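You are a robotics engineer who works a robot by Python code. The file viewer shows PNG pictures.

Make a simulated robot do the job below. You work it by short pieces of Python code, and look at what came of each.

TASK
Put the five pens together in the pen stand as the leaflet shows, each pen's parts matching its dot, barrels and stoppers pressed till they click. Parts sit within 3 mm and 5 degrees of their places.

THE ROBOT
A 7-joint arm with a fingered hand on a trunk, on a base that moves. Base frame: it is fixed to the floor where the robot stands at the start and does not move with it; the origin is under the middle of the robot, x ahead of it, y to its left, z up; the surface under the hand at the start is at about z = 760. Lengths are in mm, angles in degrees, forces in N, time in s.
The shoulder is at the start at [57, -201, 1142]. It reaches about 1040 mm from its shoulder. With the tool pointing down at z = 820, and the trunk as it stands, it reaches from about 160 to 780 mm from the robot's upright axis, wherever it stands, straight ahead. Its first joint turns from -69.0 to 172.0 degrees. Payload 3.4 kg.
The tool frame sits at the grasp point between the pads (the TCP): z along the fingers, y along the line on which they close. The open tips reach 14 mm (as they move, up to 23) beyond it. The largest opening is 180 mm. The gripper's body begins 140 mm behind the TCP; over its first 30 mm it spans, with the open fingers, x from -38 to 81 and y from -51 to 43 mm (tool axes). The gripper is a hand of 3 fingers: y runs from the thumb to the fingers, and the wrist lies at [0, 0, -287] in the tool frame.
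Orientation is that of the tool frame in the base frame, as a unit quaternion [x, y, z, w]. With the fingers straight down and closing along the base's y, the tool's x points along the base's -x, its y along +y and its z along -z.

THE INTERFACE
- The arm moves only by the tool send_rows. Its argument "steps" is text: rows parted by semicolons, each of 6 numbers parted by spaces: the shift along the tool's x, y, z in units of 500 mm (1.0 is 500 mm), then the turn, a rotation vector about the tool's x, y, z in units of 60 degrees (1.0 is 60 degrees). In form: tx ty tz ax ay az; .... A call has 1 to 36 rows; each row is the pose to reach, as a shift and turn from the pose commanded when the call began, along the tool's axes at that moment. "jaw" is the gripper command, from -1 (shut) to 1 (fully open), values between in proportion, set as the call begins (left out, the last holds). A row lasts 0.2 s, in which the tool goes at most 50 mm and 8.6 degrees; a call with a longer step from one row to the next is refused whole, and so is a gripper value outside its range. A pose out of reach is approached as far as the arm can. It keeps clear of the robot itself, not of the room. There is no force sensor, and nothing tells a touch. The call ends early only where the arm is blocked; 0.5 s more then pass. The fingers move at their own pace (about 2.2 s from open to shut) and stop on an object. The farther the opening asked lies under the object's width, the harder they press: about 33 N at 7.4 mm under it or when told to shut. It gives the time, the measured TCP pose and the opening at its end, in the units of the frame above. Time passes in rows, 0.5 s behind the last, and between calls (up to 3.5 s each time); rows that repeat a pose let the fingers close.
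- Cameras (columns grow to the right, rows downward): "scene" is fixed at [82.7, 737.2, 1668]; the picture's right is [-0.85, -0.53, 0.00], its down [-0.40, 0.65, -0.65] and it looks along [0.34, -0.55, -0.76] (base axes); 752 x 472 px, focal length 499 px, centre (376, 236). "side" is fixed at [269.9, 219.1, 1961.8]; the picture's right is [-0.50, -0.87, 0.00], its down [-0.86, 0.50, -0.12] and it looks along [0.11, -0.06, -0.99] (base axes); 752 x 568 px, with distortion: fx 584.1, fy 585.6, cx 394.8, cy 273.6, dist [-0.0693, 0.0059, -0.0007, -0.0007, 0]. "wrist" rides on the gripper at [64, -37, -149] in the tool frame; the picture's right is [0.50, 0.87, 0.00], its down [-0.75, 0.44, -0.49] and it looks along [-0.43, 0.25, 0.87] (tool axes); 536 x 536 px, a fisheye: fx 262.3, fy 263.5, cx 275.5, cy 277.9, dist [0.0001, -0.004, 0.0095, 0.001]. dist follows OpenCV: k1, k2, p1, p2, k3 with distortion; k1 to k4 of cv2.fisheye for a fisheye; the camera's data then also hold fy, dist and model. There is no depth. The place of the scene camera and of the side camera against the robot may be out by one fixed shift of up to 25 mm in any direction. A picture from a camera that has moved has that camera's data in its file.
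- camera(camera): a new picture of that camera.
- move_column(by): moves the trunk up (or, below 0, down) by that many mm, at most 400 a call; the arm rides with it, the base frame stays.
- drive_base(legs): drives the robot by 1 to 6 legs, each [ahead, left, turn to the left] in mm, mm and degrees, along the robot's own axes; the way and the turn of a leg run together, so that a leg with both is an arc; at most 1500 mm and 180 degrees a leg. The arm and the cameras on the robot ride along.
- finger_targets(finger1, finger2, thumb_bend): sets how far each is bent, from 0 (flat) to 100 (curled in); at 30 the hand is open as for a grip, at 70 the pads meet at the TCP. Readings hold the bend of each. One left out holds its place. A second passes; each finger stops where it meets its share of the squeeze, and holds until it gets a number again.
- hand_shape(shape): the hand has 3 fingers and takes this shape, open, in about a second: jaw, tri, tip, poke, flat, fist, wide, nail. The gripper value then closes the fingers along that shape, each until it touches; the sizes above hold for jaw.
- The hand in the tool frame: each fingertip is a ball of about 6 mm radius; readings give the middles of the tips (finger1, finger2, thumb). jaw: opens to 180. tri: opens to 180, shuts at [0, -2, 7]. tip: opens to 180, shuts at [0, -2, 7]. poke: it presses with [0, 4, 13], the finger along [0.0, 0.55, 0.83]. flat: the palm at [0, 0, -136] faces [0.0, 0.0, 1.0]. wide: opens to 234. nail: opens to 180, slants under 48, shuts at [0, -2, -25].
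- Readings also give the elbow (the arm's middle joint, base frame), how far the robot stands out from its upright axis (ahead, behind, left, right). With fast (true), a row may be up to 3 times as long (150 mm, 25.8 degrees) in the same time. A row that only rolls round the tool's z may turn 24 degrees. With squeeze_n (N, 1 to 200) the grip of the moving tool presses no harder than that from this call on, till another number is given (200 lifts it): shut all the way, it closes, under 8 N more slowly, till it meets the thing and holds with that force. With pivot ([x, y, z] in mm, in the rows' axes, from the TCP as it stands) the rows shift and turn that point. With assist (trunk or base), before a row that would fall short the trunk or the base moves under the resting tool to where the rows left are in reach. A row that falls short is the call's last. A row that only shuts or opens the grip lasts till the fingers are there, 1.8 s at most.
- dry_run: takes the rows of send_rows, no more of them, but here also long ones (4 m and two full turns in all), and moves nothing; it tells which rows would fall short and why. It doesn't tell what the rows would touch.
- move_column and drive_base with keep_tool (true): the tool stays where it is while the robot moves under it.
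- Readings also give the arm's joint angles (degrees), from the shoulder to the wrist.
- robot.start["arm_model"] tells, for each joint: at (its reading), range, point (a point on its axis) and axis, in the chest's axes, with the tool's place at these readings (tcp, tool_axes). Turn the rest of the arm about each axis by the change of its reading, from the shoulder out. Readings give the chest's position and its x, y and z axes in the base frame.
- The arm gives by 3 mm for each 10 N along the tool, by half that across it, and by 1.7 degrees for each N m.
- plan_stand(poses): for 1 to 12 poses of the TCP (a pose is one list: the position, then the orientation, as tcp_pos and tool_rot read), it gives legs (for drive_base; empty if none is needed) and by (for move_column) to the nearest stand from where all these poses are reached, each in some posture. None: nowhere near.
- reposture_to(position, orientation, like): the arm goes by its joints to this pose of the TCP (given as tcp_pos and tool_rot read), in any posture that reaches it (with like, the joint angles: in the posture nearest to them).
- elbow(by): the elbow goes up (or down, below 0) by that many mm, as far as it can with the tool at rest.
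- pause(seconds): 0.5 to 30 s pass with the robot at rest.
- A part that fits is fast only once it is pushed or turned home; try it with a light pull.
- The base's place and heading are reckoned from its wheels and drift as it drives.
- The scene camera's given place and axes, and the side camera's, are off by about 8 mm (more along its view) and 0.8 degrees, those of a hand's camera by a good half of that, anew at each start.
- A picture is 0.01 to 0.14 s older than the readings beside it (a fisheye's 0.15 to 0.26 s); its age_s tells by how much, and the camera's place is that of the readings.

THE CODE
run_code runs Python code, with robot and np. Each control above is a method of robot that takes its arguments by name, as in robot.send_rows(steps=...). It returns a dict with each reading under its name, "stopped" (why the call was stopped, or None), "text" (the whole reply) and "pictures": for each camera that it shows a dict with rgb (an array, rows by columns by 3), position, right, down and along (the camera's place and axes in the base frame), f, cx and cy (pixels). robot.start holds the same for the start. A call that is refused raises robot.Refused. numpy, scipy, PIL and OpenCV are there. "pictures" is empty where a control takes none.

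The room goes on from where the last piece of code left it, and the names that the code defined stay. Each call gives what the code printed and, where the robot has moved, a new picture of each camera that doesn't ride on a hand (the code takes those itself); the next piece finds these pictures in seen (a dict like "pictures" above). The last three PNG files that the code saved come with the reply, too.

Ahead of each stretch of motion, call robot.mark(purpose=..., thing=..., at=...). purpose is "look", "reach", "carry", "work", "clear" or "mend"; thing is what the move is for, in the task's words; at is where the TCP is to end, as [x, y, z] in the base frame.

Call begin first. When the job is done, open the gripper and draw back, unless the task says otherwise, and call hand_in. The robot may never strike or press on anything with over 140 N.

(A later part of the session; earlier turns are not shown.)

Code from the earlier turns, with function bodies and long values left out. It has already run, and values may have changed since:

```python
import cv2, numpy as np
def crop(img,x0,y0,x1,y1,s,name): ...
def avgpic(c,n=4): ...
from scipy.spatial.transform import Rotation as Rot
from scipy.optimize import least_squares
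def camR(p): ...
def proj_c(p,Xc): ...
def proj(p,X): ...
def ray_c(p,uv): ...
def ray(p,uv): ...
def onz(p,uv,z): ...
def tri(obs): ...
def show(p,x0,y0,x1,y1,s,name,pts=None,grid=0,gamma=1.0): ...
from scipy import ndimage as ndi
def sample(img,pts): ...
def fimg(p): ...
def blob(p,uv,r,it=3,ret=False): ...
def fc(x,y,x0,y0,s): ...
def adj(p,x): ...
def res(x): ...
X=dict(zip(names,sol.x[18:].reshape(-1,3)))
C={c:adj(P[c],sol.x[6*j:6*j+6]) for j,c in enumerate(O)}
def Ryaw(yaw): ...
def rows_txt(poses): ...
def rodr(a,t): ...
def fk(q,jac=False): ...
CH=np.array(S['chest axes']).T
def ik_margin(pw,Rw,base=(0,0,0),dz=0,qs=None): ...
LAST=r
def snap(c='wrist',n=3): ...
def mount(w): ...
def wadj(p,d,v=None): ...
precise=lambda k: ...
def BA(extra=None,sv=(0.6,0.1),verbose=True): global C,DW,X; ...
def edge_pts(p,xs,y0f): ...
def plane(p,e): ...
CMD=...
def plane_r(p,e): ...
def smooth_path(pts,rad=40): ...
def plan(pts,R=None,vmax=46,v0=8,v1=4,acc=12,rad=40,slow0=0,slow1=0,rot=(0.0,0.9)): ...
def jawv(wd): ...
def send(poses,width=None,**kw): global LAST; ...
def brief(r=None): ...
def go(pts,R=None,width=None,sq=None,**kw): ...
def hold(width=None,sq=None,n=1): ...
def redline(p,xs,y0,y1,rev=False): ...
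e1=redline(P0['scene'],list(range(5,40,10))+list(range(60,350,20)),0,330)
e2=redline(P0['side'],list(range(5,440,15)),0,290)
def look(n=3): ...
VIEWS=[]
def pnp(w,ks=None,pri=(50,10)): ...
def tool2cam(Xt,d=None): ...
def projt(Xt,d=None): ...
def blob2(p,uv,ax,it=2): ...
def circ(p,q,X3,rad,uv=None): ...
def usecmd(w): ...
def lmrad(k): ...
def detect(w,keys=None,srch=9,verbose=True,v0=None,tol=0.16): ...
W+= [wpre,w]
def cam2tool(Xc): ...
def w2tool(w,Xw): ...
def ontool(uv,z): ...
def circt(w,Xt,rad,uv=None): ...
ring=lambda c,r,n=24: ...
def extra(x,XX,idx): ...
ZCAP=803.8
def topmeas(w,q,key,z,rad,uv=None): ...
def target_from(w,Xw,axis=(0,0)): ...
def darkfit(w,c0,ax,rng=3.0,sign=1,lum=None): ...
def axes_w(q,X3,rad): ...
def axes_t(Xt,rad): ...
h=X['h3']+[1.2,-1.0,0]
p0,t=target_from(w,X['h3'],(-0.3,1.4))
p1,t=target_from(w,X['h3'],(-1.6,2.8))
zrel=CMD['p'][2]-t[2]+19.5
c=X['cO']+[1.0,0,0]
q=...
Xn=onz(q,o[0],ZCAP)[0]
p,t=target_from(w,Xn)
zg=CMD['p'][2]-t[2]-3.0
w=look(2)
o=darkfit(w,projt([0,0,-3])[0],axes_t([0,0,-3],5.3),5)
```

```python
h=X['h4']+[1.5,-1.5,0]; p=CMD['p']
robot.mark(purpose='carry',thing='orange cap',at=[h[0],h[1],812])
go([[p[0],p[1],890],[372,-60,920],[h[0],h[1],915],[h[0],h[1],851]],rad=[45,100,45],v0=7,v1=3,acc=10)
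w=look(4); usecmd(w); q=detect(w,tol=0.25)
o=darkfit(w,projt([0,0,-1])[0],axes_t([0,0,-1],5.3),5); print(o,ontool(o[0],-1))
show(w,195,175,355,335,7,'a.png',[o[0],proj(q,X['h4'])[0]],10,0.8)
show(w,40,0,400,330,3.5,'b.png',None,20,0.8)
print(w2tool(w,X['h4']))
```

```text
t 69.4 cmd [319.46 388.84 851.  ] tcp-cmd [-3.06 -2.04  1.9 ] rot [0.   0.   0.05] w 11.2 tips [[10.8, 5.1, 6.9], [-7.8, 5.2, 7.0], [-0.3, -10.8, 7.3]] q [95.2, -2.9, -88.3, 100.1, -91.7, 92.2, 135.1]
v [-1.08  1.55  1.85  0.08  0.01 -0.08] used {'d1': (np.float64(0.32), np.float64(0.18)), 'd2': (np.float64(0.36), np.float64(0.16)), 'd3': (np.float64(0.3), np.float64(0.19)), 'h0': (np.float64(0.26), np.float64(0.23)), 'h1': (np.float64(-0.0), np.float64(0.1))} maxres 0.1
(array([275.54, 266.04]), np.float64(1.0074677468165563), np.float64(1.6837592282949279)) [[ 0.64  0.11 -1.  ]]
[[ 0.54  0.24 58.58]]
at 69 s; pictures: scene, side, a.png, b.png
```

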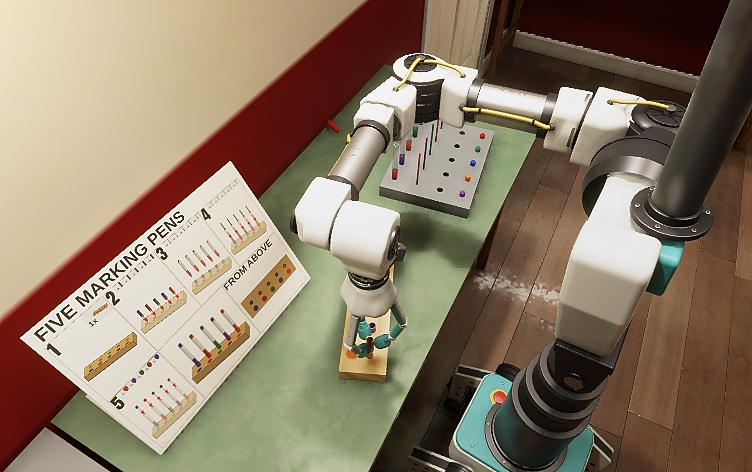

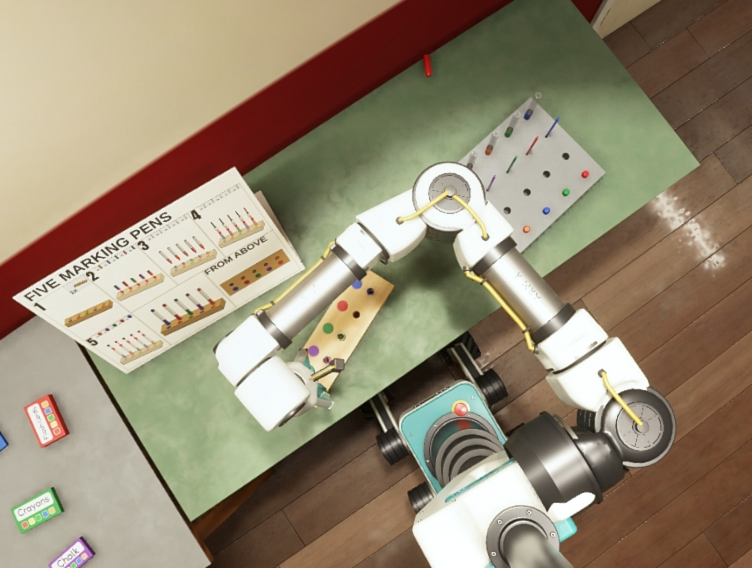

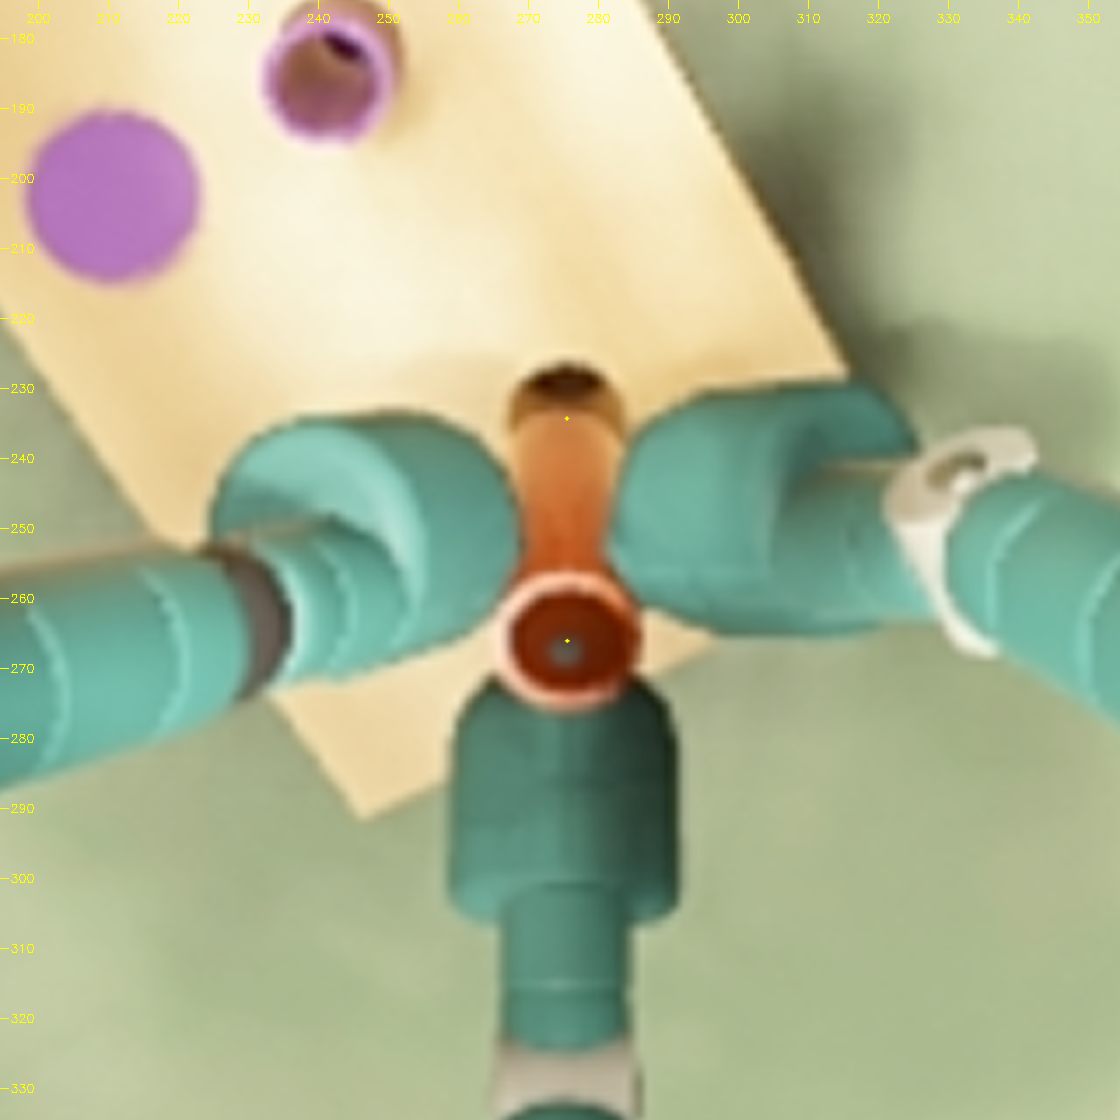

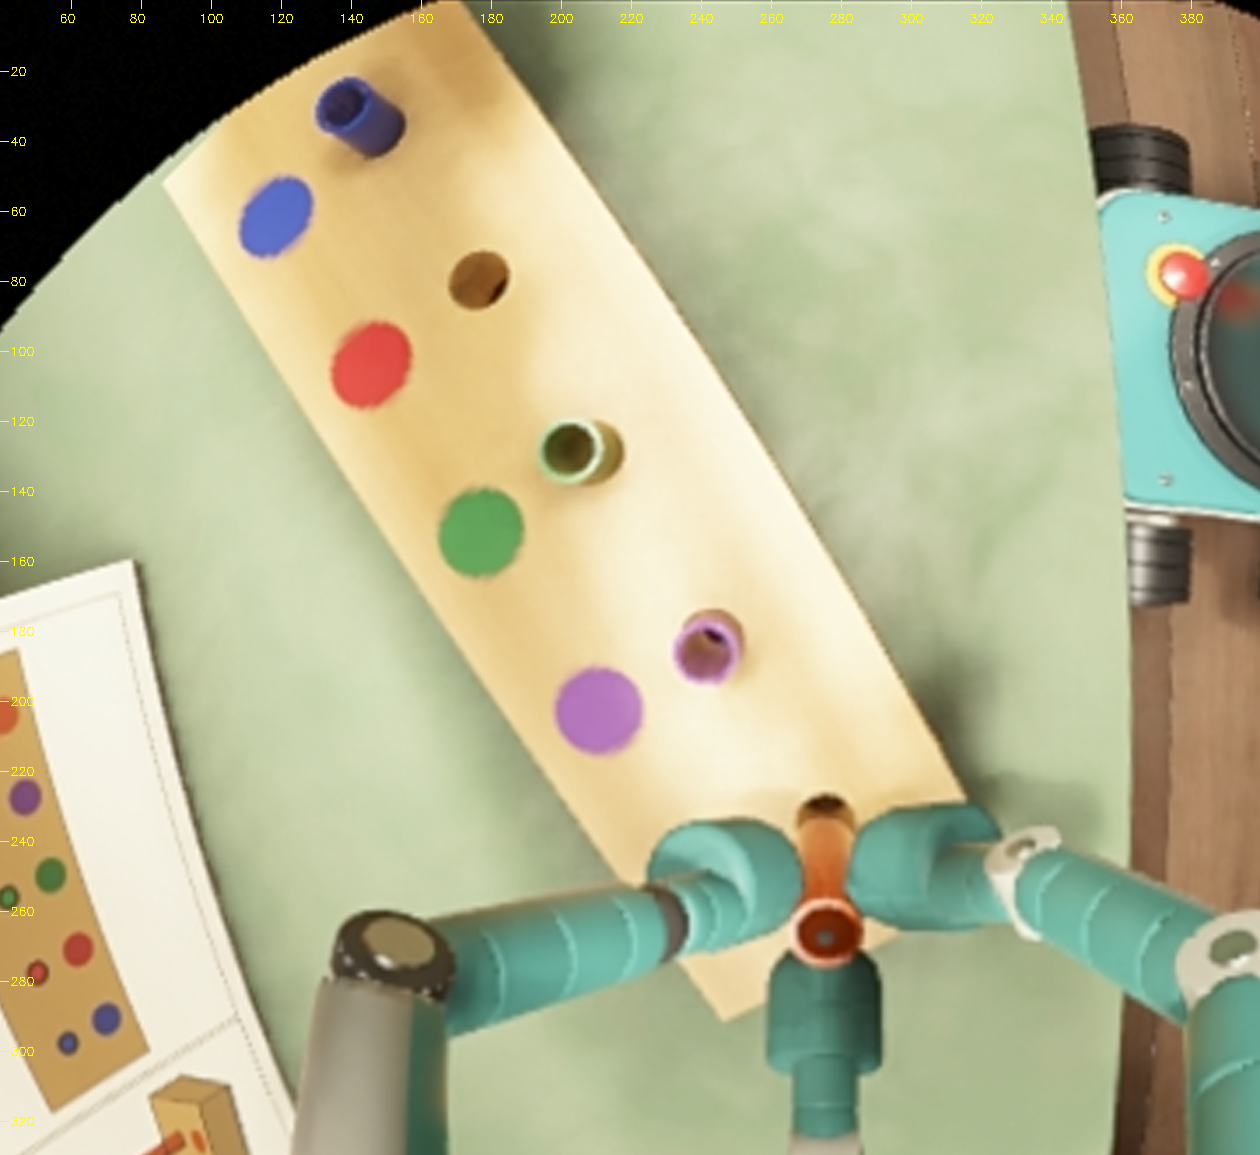

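```python
w['obs'].pop('h0',None); W.append(w)
p,t=target_from(w,X['h4'],(0.7,0.1)); zrel=CMD['p'][2]-t[2]+20.5; print(p,zrel)
go([[p[0],p[1],zrel]],vmax=9,v0=5,v1=3,acc=3)
w=look(2); usecmd(w); q=detect(w,tol=0.25); w['obs'].pop('h0',None); W.append(w)
o=darkfit(w,projt([0,0,-1])[0],axes_t([0,0,-1],5.3),5); print(o,ontool(o[0],-1),w2tool(w,X['h4']))
assert np.linalg.norm(o[0]-[275.5,266])<3.5
robot.mark(purpose='clear',thing='orange cap',at=list(map(float,CMD['p'])))
hold(width=33)
w=look(3); usecmd(w); q=detect(w,tol=0.25); w['obs'].pop('h0',None)
show(w,60,0,400,340,3.5,'a.png',None,20,0.8)
SC=snap('scene',2); SD=snap('side',2)
show(SD,400,35,460,95,14,'b.png',None,10,0.7)
```

```text
[319.43 389.05 851.  ] 812.9163045380521
t 70.9 cmd [319.43 389.05 812.92] tcp-cmd [-2.53 -1.85  2.68] rot [0.   0.   0.05] w 11.3 tips [[11.2, 5.7, 5.7], [-9.5, 4.7, 7.3], [-0.3, -10.8, 7.3]] q [92.4, -2.8, -91.5, 99.8, -95.0, 89.6, 134.8]
v [-1.4   1.01  2.9   0.04 -0.04  0.03] used {'d3': (np.float64(0.48), np.float64(0.22)), 'h1': (np.float64(0.14), np.float64(0.06)), 'h2': (np.float64(0.4), np.float64(0.19)), 'h3': (np.float64(0.5), np.float64(0.2))} maxres 0.4
(array([275.29, 266.48]), np.float64(0.9929286750702423), np.float64(1.4522356255799735)) [[ 0.28  0.13 -1.  ]] [[-0.05  0.21 21.51]]
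t 72.1 cmd [319.43 389.05 812.92] tcp-cmd [-2.53 -2.25  2.48] rot [0.   0.   0.05] w 33.8 tips [[19.1, 11.3, 6.9], [-18.4, 11.6, 7.0], [-0.3, -21.5, 7.3]] q [92.4, -2.8, -91.5, 99.8, -95.0, 89.6, 134.8]
v [-1.05  0.88  0.29  0.04  0.02 -0.06] used {'d3': (np.float64(0.51), np.float64(0.19)), 'd4': (np.float64(0.57), np.float64(0.2)), 'h1': (np.float64(0.13), np.float64(0.06)), 'h2': (np.float64(0.47), np.float64(0.18)), 'h4': (np.float64(-0.27), np.float64(0.2))} maxres 0.4
at 72 s; pictures: scene, side, a.png, b.png
```

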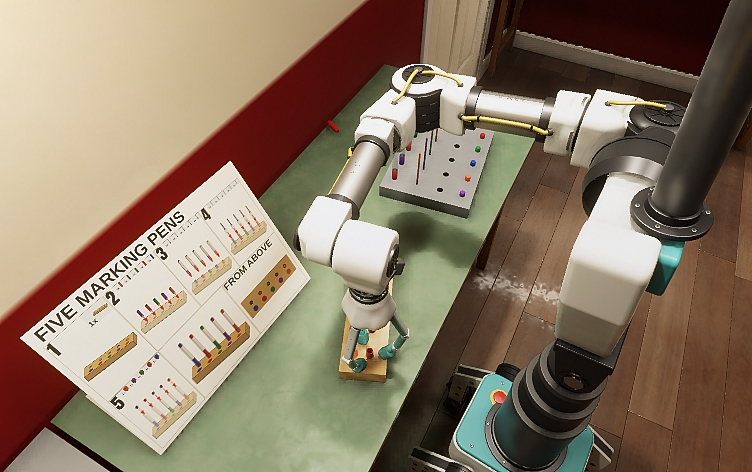

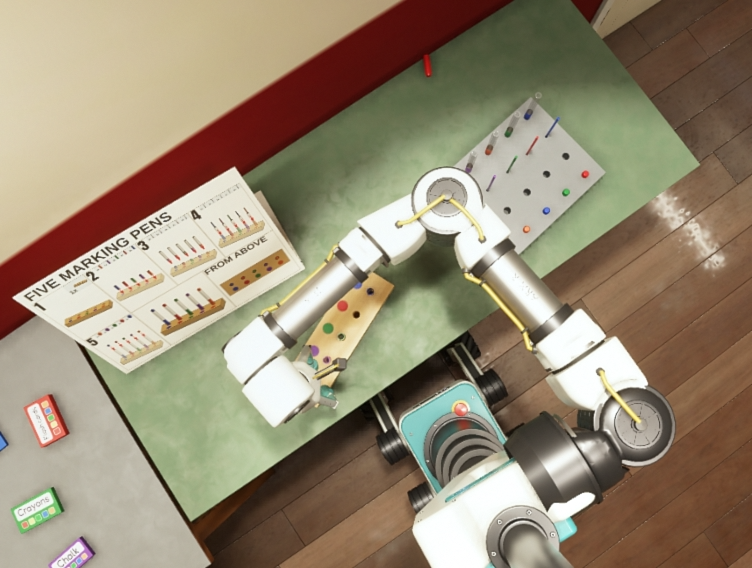

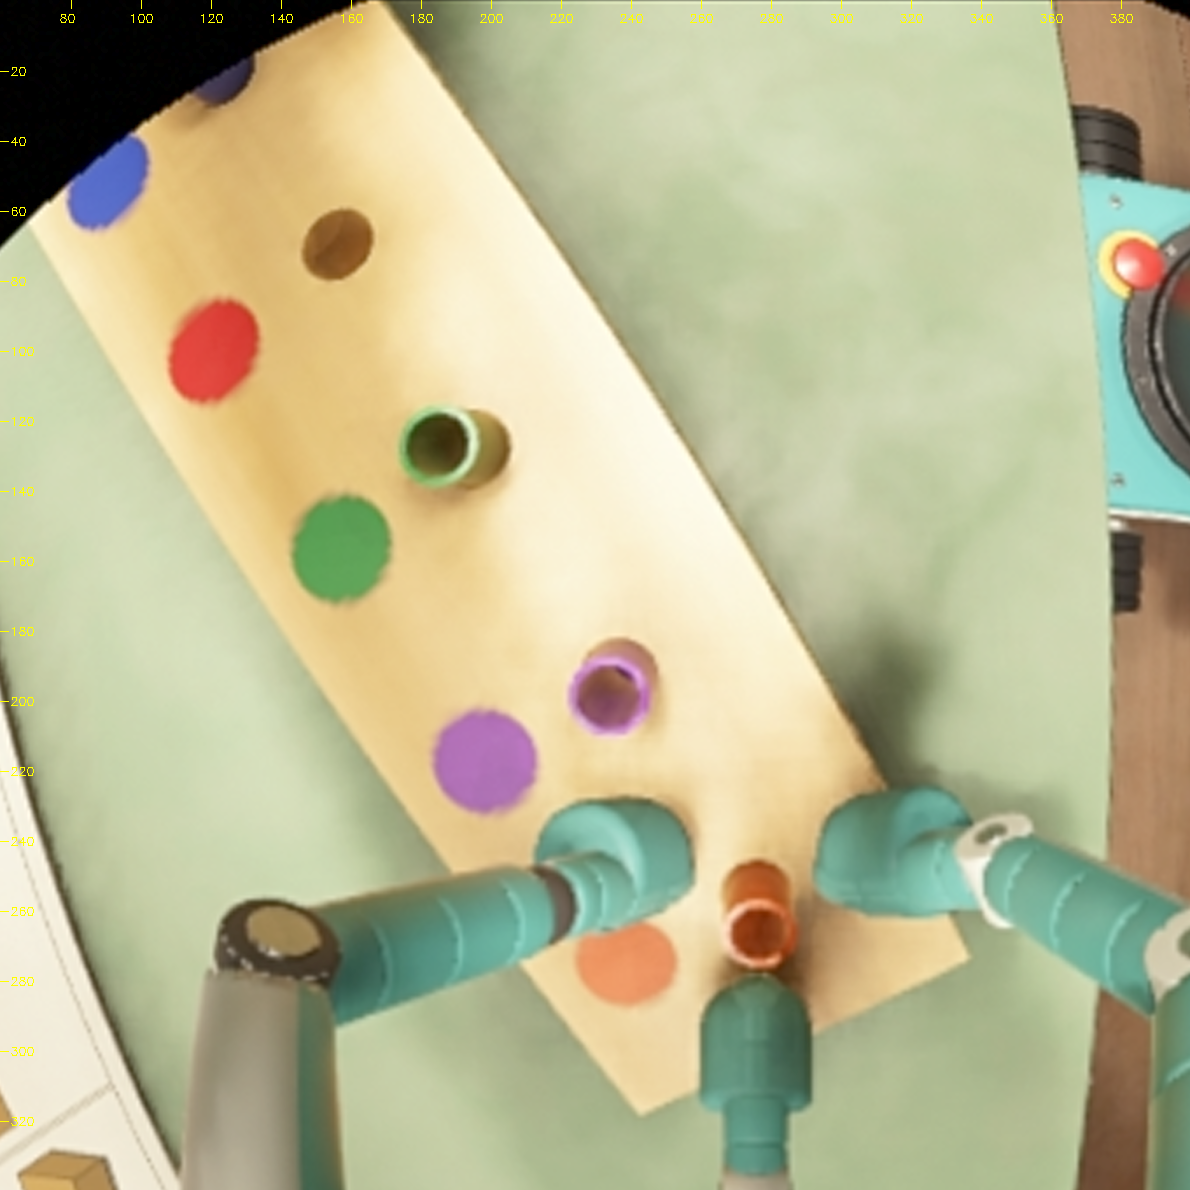

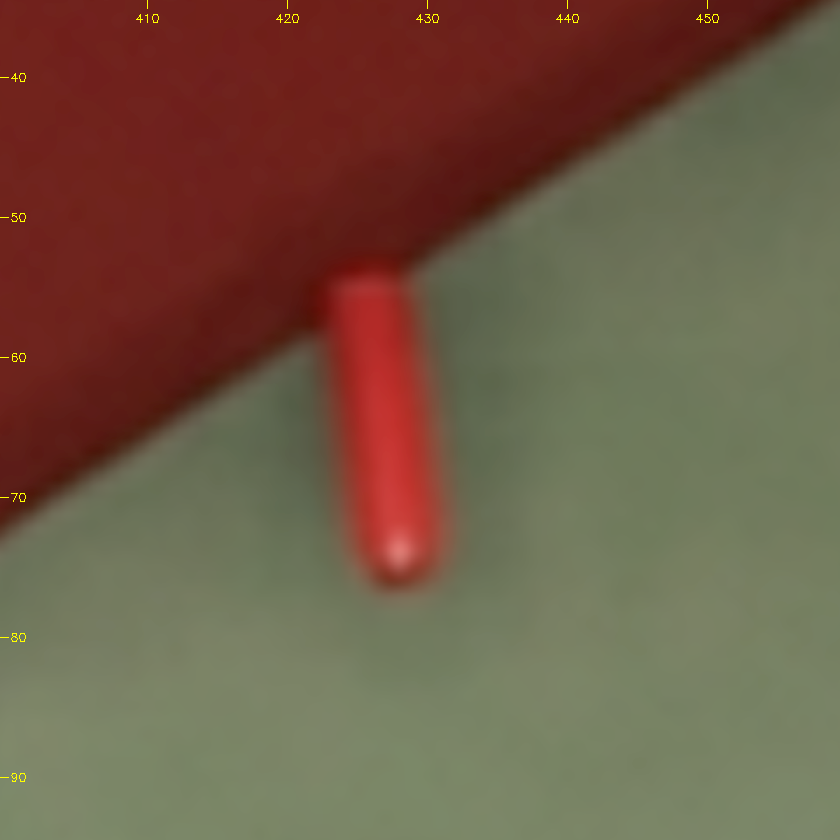

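```python
for v in W:
    if v.get('cmd') is not None and v['rd']['t']>34:
        for k in list(v['obs']):
            if k[0]=='h' and ((k=='h2') or (k=='h0' and v['rd']['t']>37) or (k=='h3' and v['rd']['t']>53)): v['obs'].pop(k)
def onplane_t(uv,az,off=0):
    o=cam2tool(np.zeros(3))[0]; d=cam2tool(ray_c(W[0],uv))[0]-o; e=np.array([np.cos(np.radians(az)),np.sin(np.radians(az)),0]); n=np.array([-e[1],e[0],0]); n*=np.sign(o@n)
    P_=o+d*((off-o@n)/(d@n)); return np.round([P_@e,P_[2]],1)
print('open: knuckle',onplane_t((97.5,259.5),270,8),onplane_t((449.2,260.3),30,8),'j3',onplane_t((423,207),30,6))
print('w34: knuckle',onplane_t((135.5,264.3),270,8),onplane_t((406,266.5),30,8),'j3',onplane_t((346,236),30,6))
print('w11: knuckle',onplane_t((154,269),270,8),onplane_t((388,272),30,8),'j3',onplane_t((330,244.5),30,6))
print('base',onplane_t((150,485),270,0),onplane_t((401,485),30,0))
# red cap from two wrist views
q2=wadj(W[2],DW,W[2]['v']); q3=wadj(W[3],DW,W[3]['v'])
show(W[3],160,310,220,352,16,'a.png',None,5,0.8)
print('ends',onz(q2,[[171.7,191.5],[218.7,207]],765))
n1,d1,r1=plane_r(C['scene'],e1); n2,d2,r2=plane_r(C['side'],e2)
for y in [-500,-140,400]: print(np.linalg.solve(np.array([n1,n2,[0,1,0]]),[d1,d2,y]))
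print('table edge',onz(q2,[[163,140],[186,244],[194,278],[215,340]],758))
show(W[2],130,100,260,400,4,'b.png',None,10,0.5)
print('side ends',onz(C['side'],[[426,54.2],[428.2,74.5]],765))
```

```text
open: knuckle [ 77.  -81.6] [ 75.6 -81.8] j3 [ 92.4 -32.2]
w34: knuckle [ 64.4 -73.5] [ 61.2 -73. ] j3 [ 48.3 -21.4]
w11: knuckle [ 57.4 -70.8] [ 54.2 -70.9] j3 [ 38.3 -21.8]
base [  32.9 -139.3] [  33.2 -139.4]
ends [[ 801.21 -150.65  765.  ]
 [ 758.44 -131.82  765.  ]]
19 19
27 27
[ 839.18 -500.   1000.53]
[ 811.26 -140.   1000.68]
[ 769.39  400.   1000.89]
table edge [[ 806.38 -199.24  758.  ]
 [ 798.41  -95.33  758.  ]
 [ 797.05  -56.28  758.  ]
 [ 788.81   32.3   758.  ]]
side ends [[ 802.6  -154.45  765.  ]
 [ 759.78 -134.43  765.  ]]
at 72 s; pictures: a.png, b.png
```

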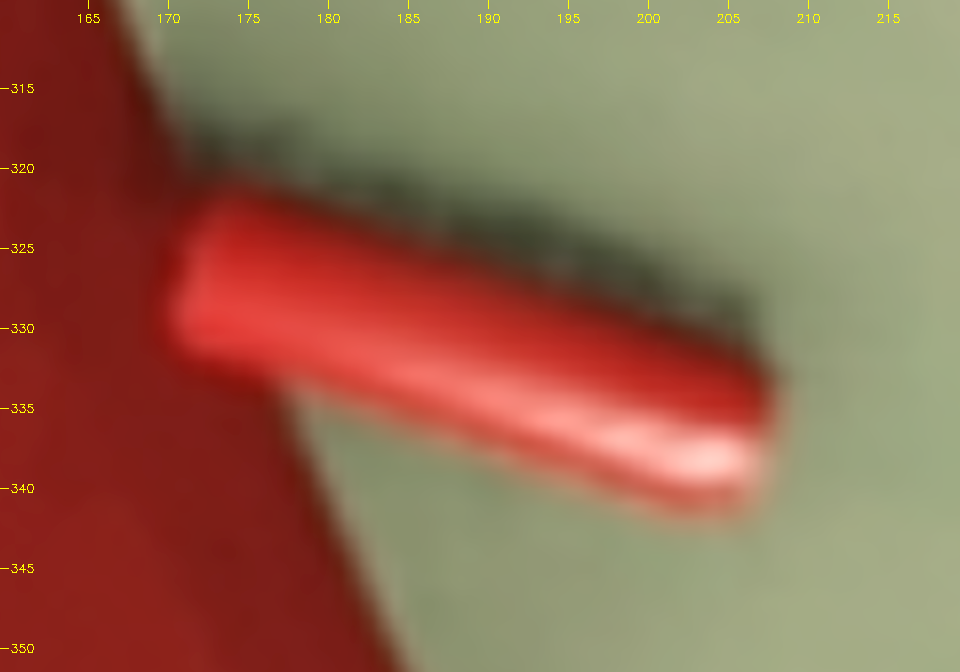

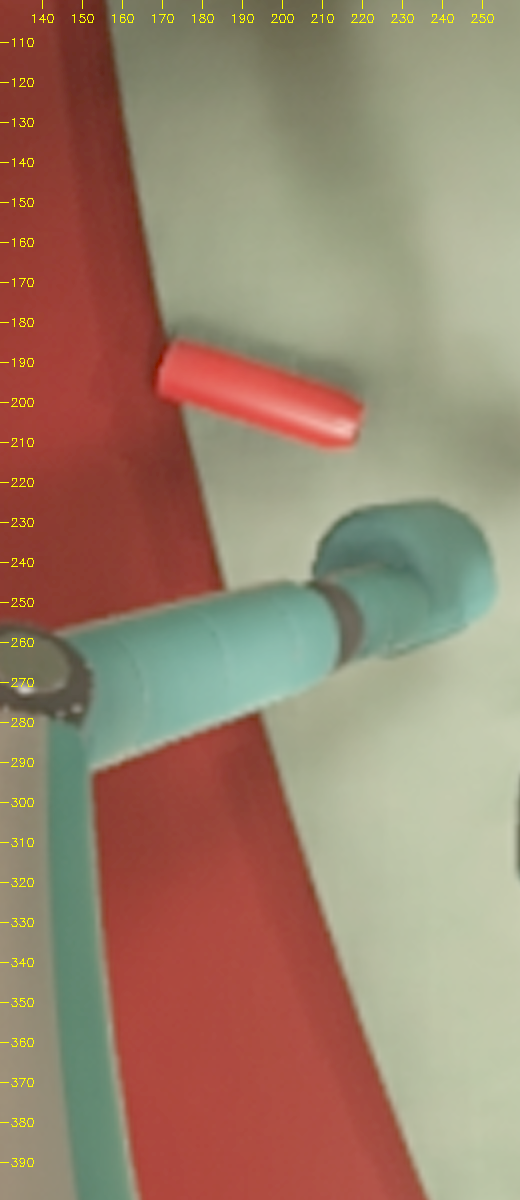

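```python
def outline(w,c,a0,a1,r0=6,r1=30,n=30):
    f=fimg(w); ang=np.radians(np.linspace(a0,a1,n)); D=np.c_[np.cos(ang),np.sin(ang)]; s=np.arange(r0,r1,0.1)
    pr=sample(f,np.array(c)+D[:,None,:]*s[None,:,None]); red=pr[...,0]-0.55*pr[...,1]
    g=ndi.gaussian_filter1d(red,5,axis=1,order=1); return np.array(c)+D*s[g.argmax(1)][:,None]
wv=VIEWS[6]; print(wv['rd']['t'],wv['rd']['grip_width'])
wv=[v for v in VIEWS if abs(v['rd']['t']-26.8)<0.05][0]
E=[(270,outline(wv,(233,242),-175,100,12,27,50)),(30,outline(wv,(319,241),40,330,12,27,50)),(150,np.vstack([outline(wv,(275,303),130,410,12,24,50)]))]
w1=W[1]
E0=[(270,outline(w1,(137,197),125,400,12,26,40)),(30,outline(w1,(414,196),100,370,12,26,40)),(150,outline(w1,(275,371),130,410,10,22,40))]
def sdf(Pn,az,par,sh):
    rc,zc,th=par; R,hl,f=sh; e=np.array([np.cos(np.radians(az)),np.sin(np.radians(az)),0]); ez=np.array([0,0,1.])
    c=rc*e+zc*ez; a=np.sin(np.radians(th))*e+np.cos(np.radians(th))*ez; d=Pn-c; s=d@a; r=np.linalg.norm(d-s[...,None]*a,axis=-1)
    qx=r-(R-f); qy=np.abs(s)-(hl-f); return np.hypot(np.maximum(qx,0),np.maximum(qy,0))+np.minimum(np.maximum(qx,qy),0)-f
o_t=cam2tool(np.zeros(3))[0]
def rays_t(uv): return cam2tool(ray_c(W[0],uv))-o_t
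tt=np.arange(120,270,0.4)
def resid(x):
    r=[]
    for EE,par in((E,x[3:6]),(E0,x[6:9])):
        for az,e in EE:
            Pn=o_t+rays_t(e)[:,None,:]*tt[None,:,None]; r.append(sdf(Pn,az,par,x[:3]).min(1))
    return np.concatenate(r)
s=least_squares(resid,[11,10,2,33,4,-41,101,3,6],loss='cauchy',f_scale=0.3,diff_step=1e-3); print(s.x,np.median(np.abs(s.fun)))
R_,hl,f_,rc,zc,th=s.x[:6]; t_=np.radians(abs(th)); print('reach z',zc+(hl-f_)*np.cos(t_)+(R_-f_)*np.sin(t_)+f_,'inner r',rc-(hl-f_)*np.sin(t_)-(R_-f_)*np.cos(t_)-f_)
show(wv,200,210,350,330,8,'a.png',np.vstack([e for _,e in E]),10,0.8)
show(w1,100,165,450,400,3.6,'b.png',np.vstack([e for _,e in E0]),20,0.8)
print(np.round(s.fun[:150].reshape(3,50),1))
```

```text
25.3 35.5
[ 11.5   16.23  10.79  33.92   1.39 -42.26  99.93  -3.55   6.86] 0.3490727966224725
reach z 16.687075676717356 inner r 18.945619852893778
[[-1.4 -1.6 -1.5 -1.6 -1.5 -1.6 -1.6 -1.6 -1.5 -1.7 -1.6 -1.3 -1.  -0.6 -0.4 -0.3 -0.1 -0.   0.2 -0.1 -0.1 -0.1  0.  -0.1 -0.1 -0.  -0.1  0.  -0.2  0.1  0.
  -0.   0.6  1.   1.2  1.   1.   0.7  0.4 -0.1 -0.  -0.   0.1 -0.   0.1  0.1  0.6  0.8  1.4  2.1]
 [ 0.3  0.3  0.2  0.1 -0.  -0.1 -0.1 -0.  -0.1 -0.1 -0.2 -0.2 -0.4 -0.6 -0.7 -0.3 -0.2  0.2  0.9  1.3  1.2  1.2  0.9  0.1 -0.2 -0.1 -0.3 -0.   0.   0.1  0.2
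   0.1  0.1  0.2  0.3  0.3  0.6  0.5  0.3  0.2  0.1  0.   0.3  0.4  0.5  0.5  0.4  0.4  0.1 -0.2]
 [ 0.   0.7  0.6  0.6  0.5  0.4  0.4  0.4  0.4  0.5  0.5  0.4  0.1  0.3  0.5  0.4  0.2 -0.  -0.  -0.1 -0.2 -0.1  0.2  0.7  0.7  0.6  0.6  0.  -0.3 -0.5 -0.4
  -0.2 -0.3 -0.4 -0.3 -0.3 -0.1 -0.3 -0.4 -0.4 -0.4 -0.4 -0.4 -0.4 -0.4 -0.4 -0.4 -0.5  0.1 -0.1]]
at 72 s; pictures: a.png, b.png
```

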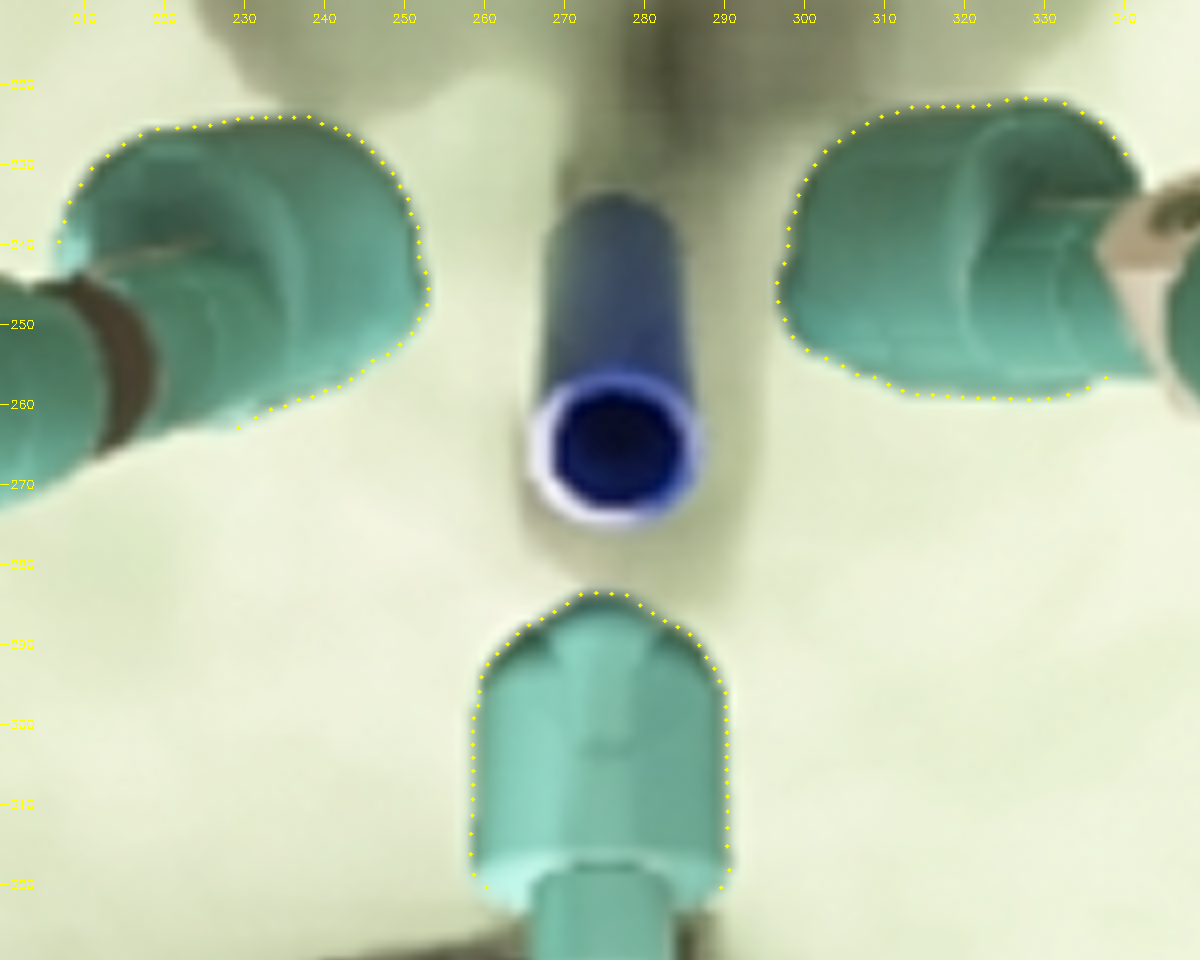

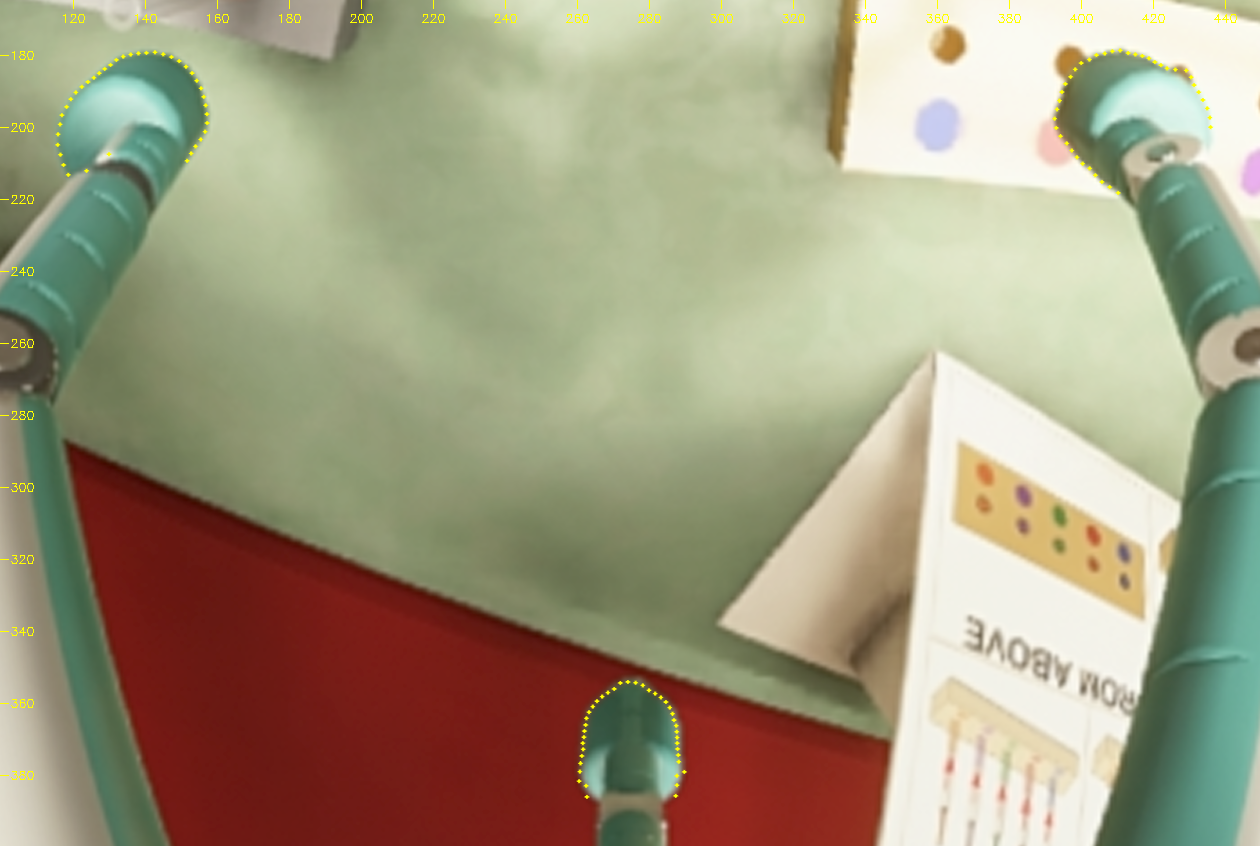

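```python
def resid2(x,f):
    r=[]
    for EE,par,ball in((E,x[2:5],x[8:10]),(E0,x[5:8],[96,7])):
        for az,e in EE:
            Pn=o_t+rays_t(e)[:,None,:]*tt[None,:,None]; b=np.array([ball[0]*np.cos(np.radians(az)),ball[0]*np.sin(np.radians(az)),ball[1]])
            r.append(np.minimum(sdf(Pn,az,par,[x[0],x[1],f]),np.linalg.norm(Pn-b,axis=-1)-x[10]).min(1))
    r.append([(x[8]-23.7)/0.7,(x[9]-7)/0.7]); return np.concatenate(r)
for f_ in [1.5,3]:
    s=least_squares(resid2,[11,10,33,4,-41,101,-3,6,23.7,7,5.5],args=(f_,),loss='cauchy',f_scale=0.3,diff_step=1e-3); print(s.x,np.median(np.abs(s.fun)),s.cost)
    R_,hl,rc,zc,th=s.x[:5]; t_=np.radians(abs(th)); print('reach z',zc+(hl-f_)*np.cos(t_)+(R_-f_)*np.sin(t_)+f_,'inner r',rc-(hl-f_)*np.sin(t_)-(R_-f_)*np.cos(t_)-f_)
    rc,zc,th=s.x[5:8]; t_=np.radians(abs(th)); print('open reach z',zc+(hl-f_)*np.cos(t_)+(R_-f_)*np.sin(t_)+f_)
SLV=s.x
```

```text
[ 11.34   9.86  33.17   0.68 -28.26 100.03  -4.29   5.48  23.46   5.91   5.83] 0.29198842726206353 12.91385509549327
reach z 14.205709773368568 inner r 19.03699250783508
open reach z 6.474525497215986
[ 11.25  11.01  33.18   0.94 -29.73  99.86  -3.98   7.99  23.53   5.93   5.89] 0.2578947776878766 12.675883167845331
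reach z 14.9840976118098 inner r 19.03875413151264
open reach z 8.101119090157859
at 72 s; pictures: none, as the robot has not moved
```

```python
def armpts(rd):
    ch=np.array(rd['chest axes']).T; cp=np.array(rd['chest position']); p,R,J,pp=fk(rd['joint angles'],True)
    return cp+pp@ch.T, J[3:].T@ch.T, cp+ch@p
rd=LAST; pp,ax,tp=armpts(rd); wr=CMD['p']+CMD['R'].apply([0,0,-287])+[-1.3,1,1.5]; print(pp,ax,tp,wr)
def cyl(c,a,s,r,n=30):
    u=np.cross(a,[0.3,0.2,1]); u/=np.linalg.norm(u); v=np.cross(a,u); t=np.linspace(0,2*np.pi,n)
    return np.vstack([c+a*si+r*(np.outer(np.cos(t),u)+np.outer(np.sin(t),v)) for si in s])
pts=cyl(wr,ax[5],[-90,-35,35],42)
show(SD,200,290,360,450,6,'a.png',proj(C['side'],pts),10)
show(SC,280,170,430,380,5,'b.png',proj(C['scene'],pts),10)
def Rtilt(yaw,az,t):
    """hand of that yaw, its upper end leaning by t towards azimuth az"""
    return Rot.from_rotvec(np.radians(t)*np.array([-np.sin(np.radians(az)),np.cos(np.radians(az)),0]))*Ryaw(yaw)
for t in [3,5]:
    m,q_,el=ik_margin([761,-133,775],Rtilt(24,184,t).as_matrix(),(-13,198,0),0,[94.9,38.7,-85.9,51.8,-93.3,90.9,45.1]); p_,R_,J_,pp_=fk(q_,True); print(m,q_,el,CH@J_[3:,5])
```

```text
[[  43.06   76.83 1142.03]
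 [  43.23    1.93 1142.25]
 [ 158.09    7.69 1132.76]
 [ 424.57   53.45 1109.94]
 [ 430.66  171.26 1106.02]
 [ 312.43  392.18 1103.4 ]
 [ 312.59  392.02 1048.33]] [[ 0.   -1.    0.  ]
 [-0.08 -0.   -1.  ]
 [ 1.    0.05 -0.08]
 [ 0.08  0.03  1.  ]
 [-0.22  0.98 -0.01]
 [-0.98 -0.22 -0.  ]
 [ 0.   -0.   -1.  ]] [313.32 391.35 816.12] [ 318.13  390.05 1101.42]
26.8837383797283 [ 89.91  29.46 -87.47  28.88 -91.89  81.04  65.37] [ 392.48 -164.71 1099.71] [0.01 1.   0.  ]
32.189711599348385 [ 89.62  32.19 -87.25  34.19 -92.35  79.06  67.95] [ 384.24 -181.28 1099.09] [-0.03  1.    0.  ]
at 72 s; pictures: a.png, b.png
```

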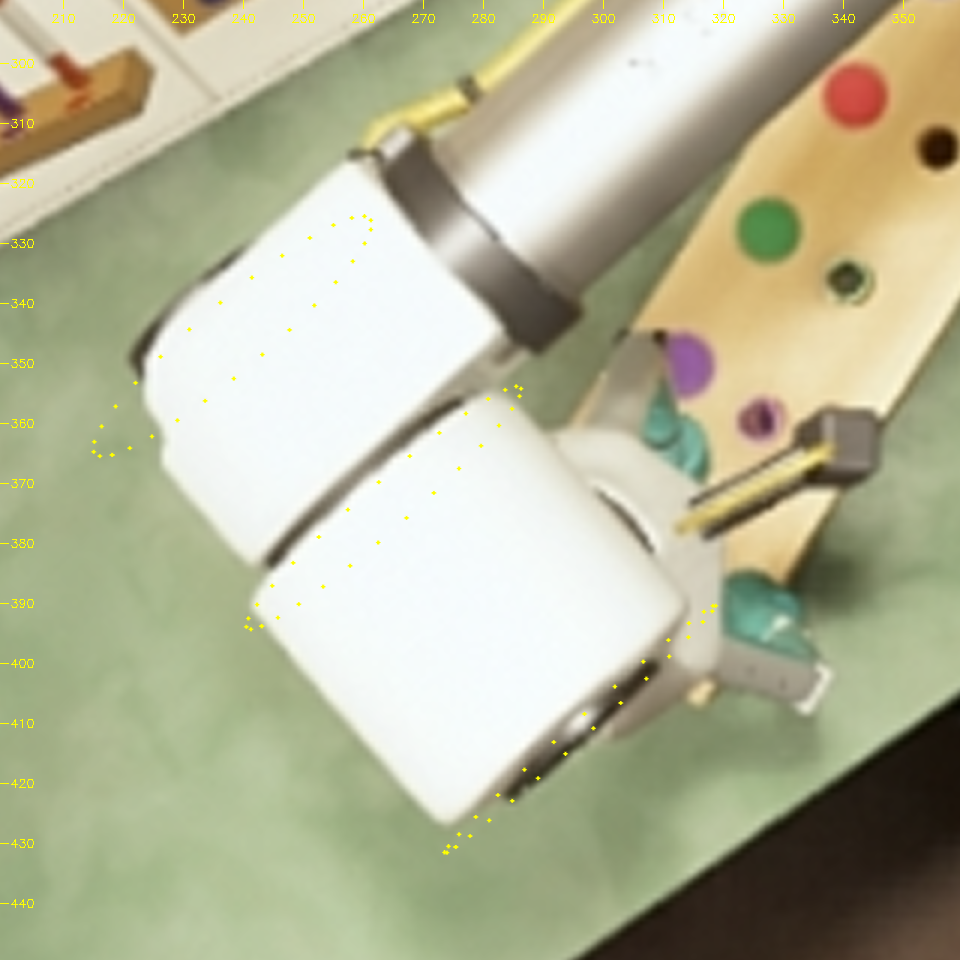

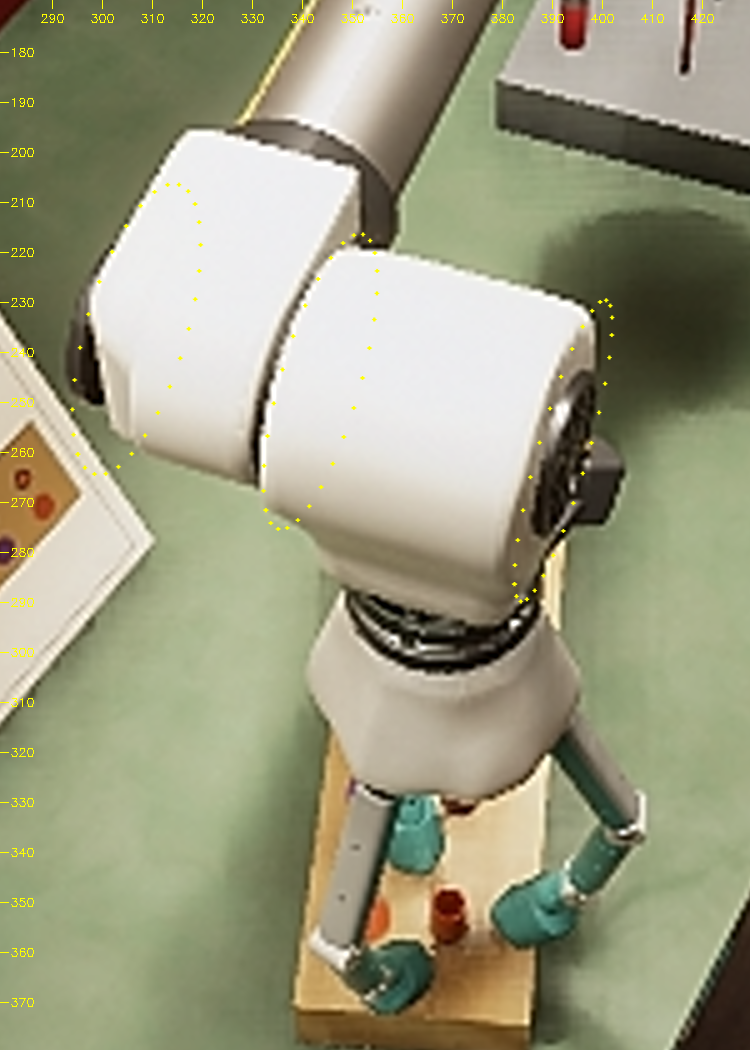

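```python
R1=Rtilt(25,184,3.5); p=CMD['p']
robot.mark(purpose='mend',thing='red cap',at=[763,-138,775])
ps=plan([[p[0],p[1],885],[480,170,905],[670,0,880],[740,-125,835],[753,-138,803]],R1,rad=[45,90,80,25],v0=7,v1=3,acc=9,vmax=44,rot=(0.35,0.85))
print(robot.dry_run(steps=rows_txt(ps[:36]))['text'],len(ps))
send(ps,33); brief()
w=look(4); usecmd(w)
try: q=detect(w,[k for k in X if k[:2]=='rh'],tol=0.2)
except Exception as e: print(e); q=wadj(w,DW)
show(w,0,0,536,536,2.2,'a.png',proj(q,np.array([X[k] for k in X])),20)
show(w,195,175,355,335,7,'b.png',None,10,0.8)
SD=snap('side',2); SC=snap('scene',2)
show(SC,280,0,400,160,7,'c.png',None,10,0.7)
```

```text
every row is in reach
fingertips at the last pose, as now bent (base frame): [[731.0, -136.0, 797.0], [765.0, -119.0, 799.0], [762.0, -157.0, 799.0]] 22
t 77.5 cmd [ 753. -138.  803.] tcp-cmd [-0.1  0.7  1.9] rot [-0.04 -0.1   0.32] w 34.0 tips [[19.1, 11.3, 6.9], [-18.4, 11.6, 7.0], [-0.3, -21.5, 7.3]] q [92.0, 34.7, -84.4, 38.8, -95.0, 84.4, 68.8]
operands could not be broadcast together with shapes (0,) (2,)
at 78 s; pictures: scene, side, a.png, b.png, c.png
```

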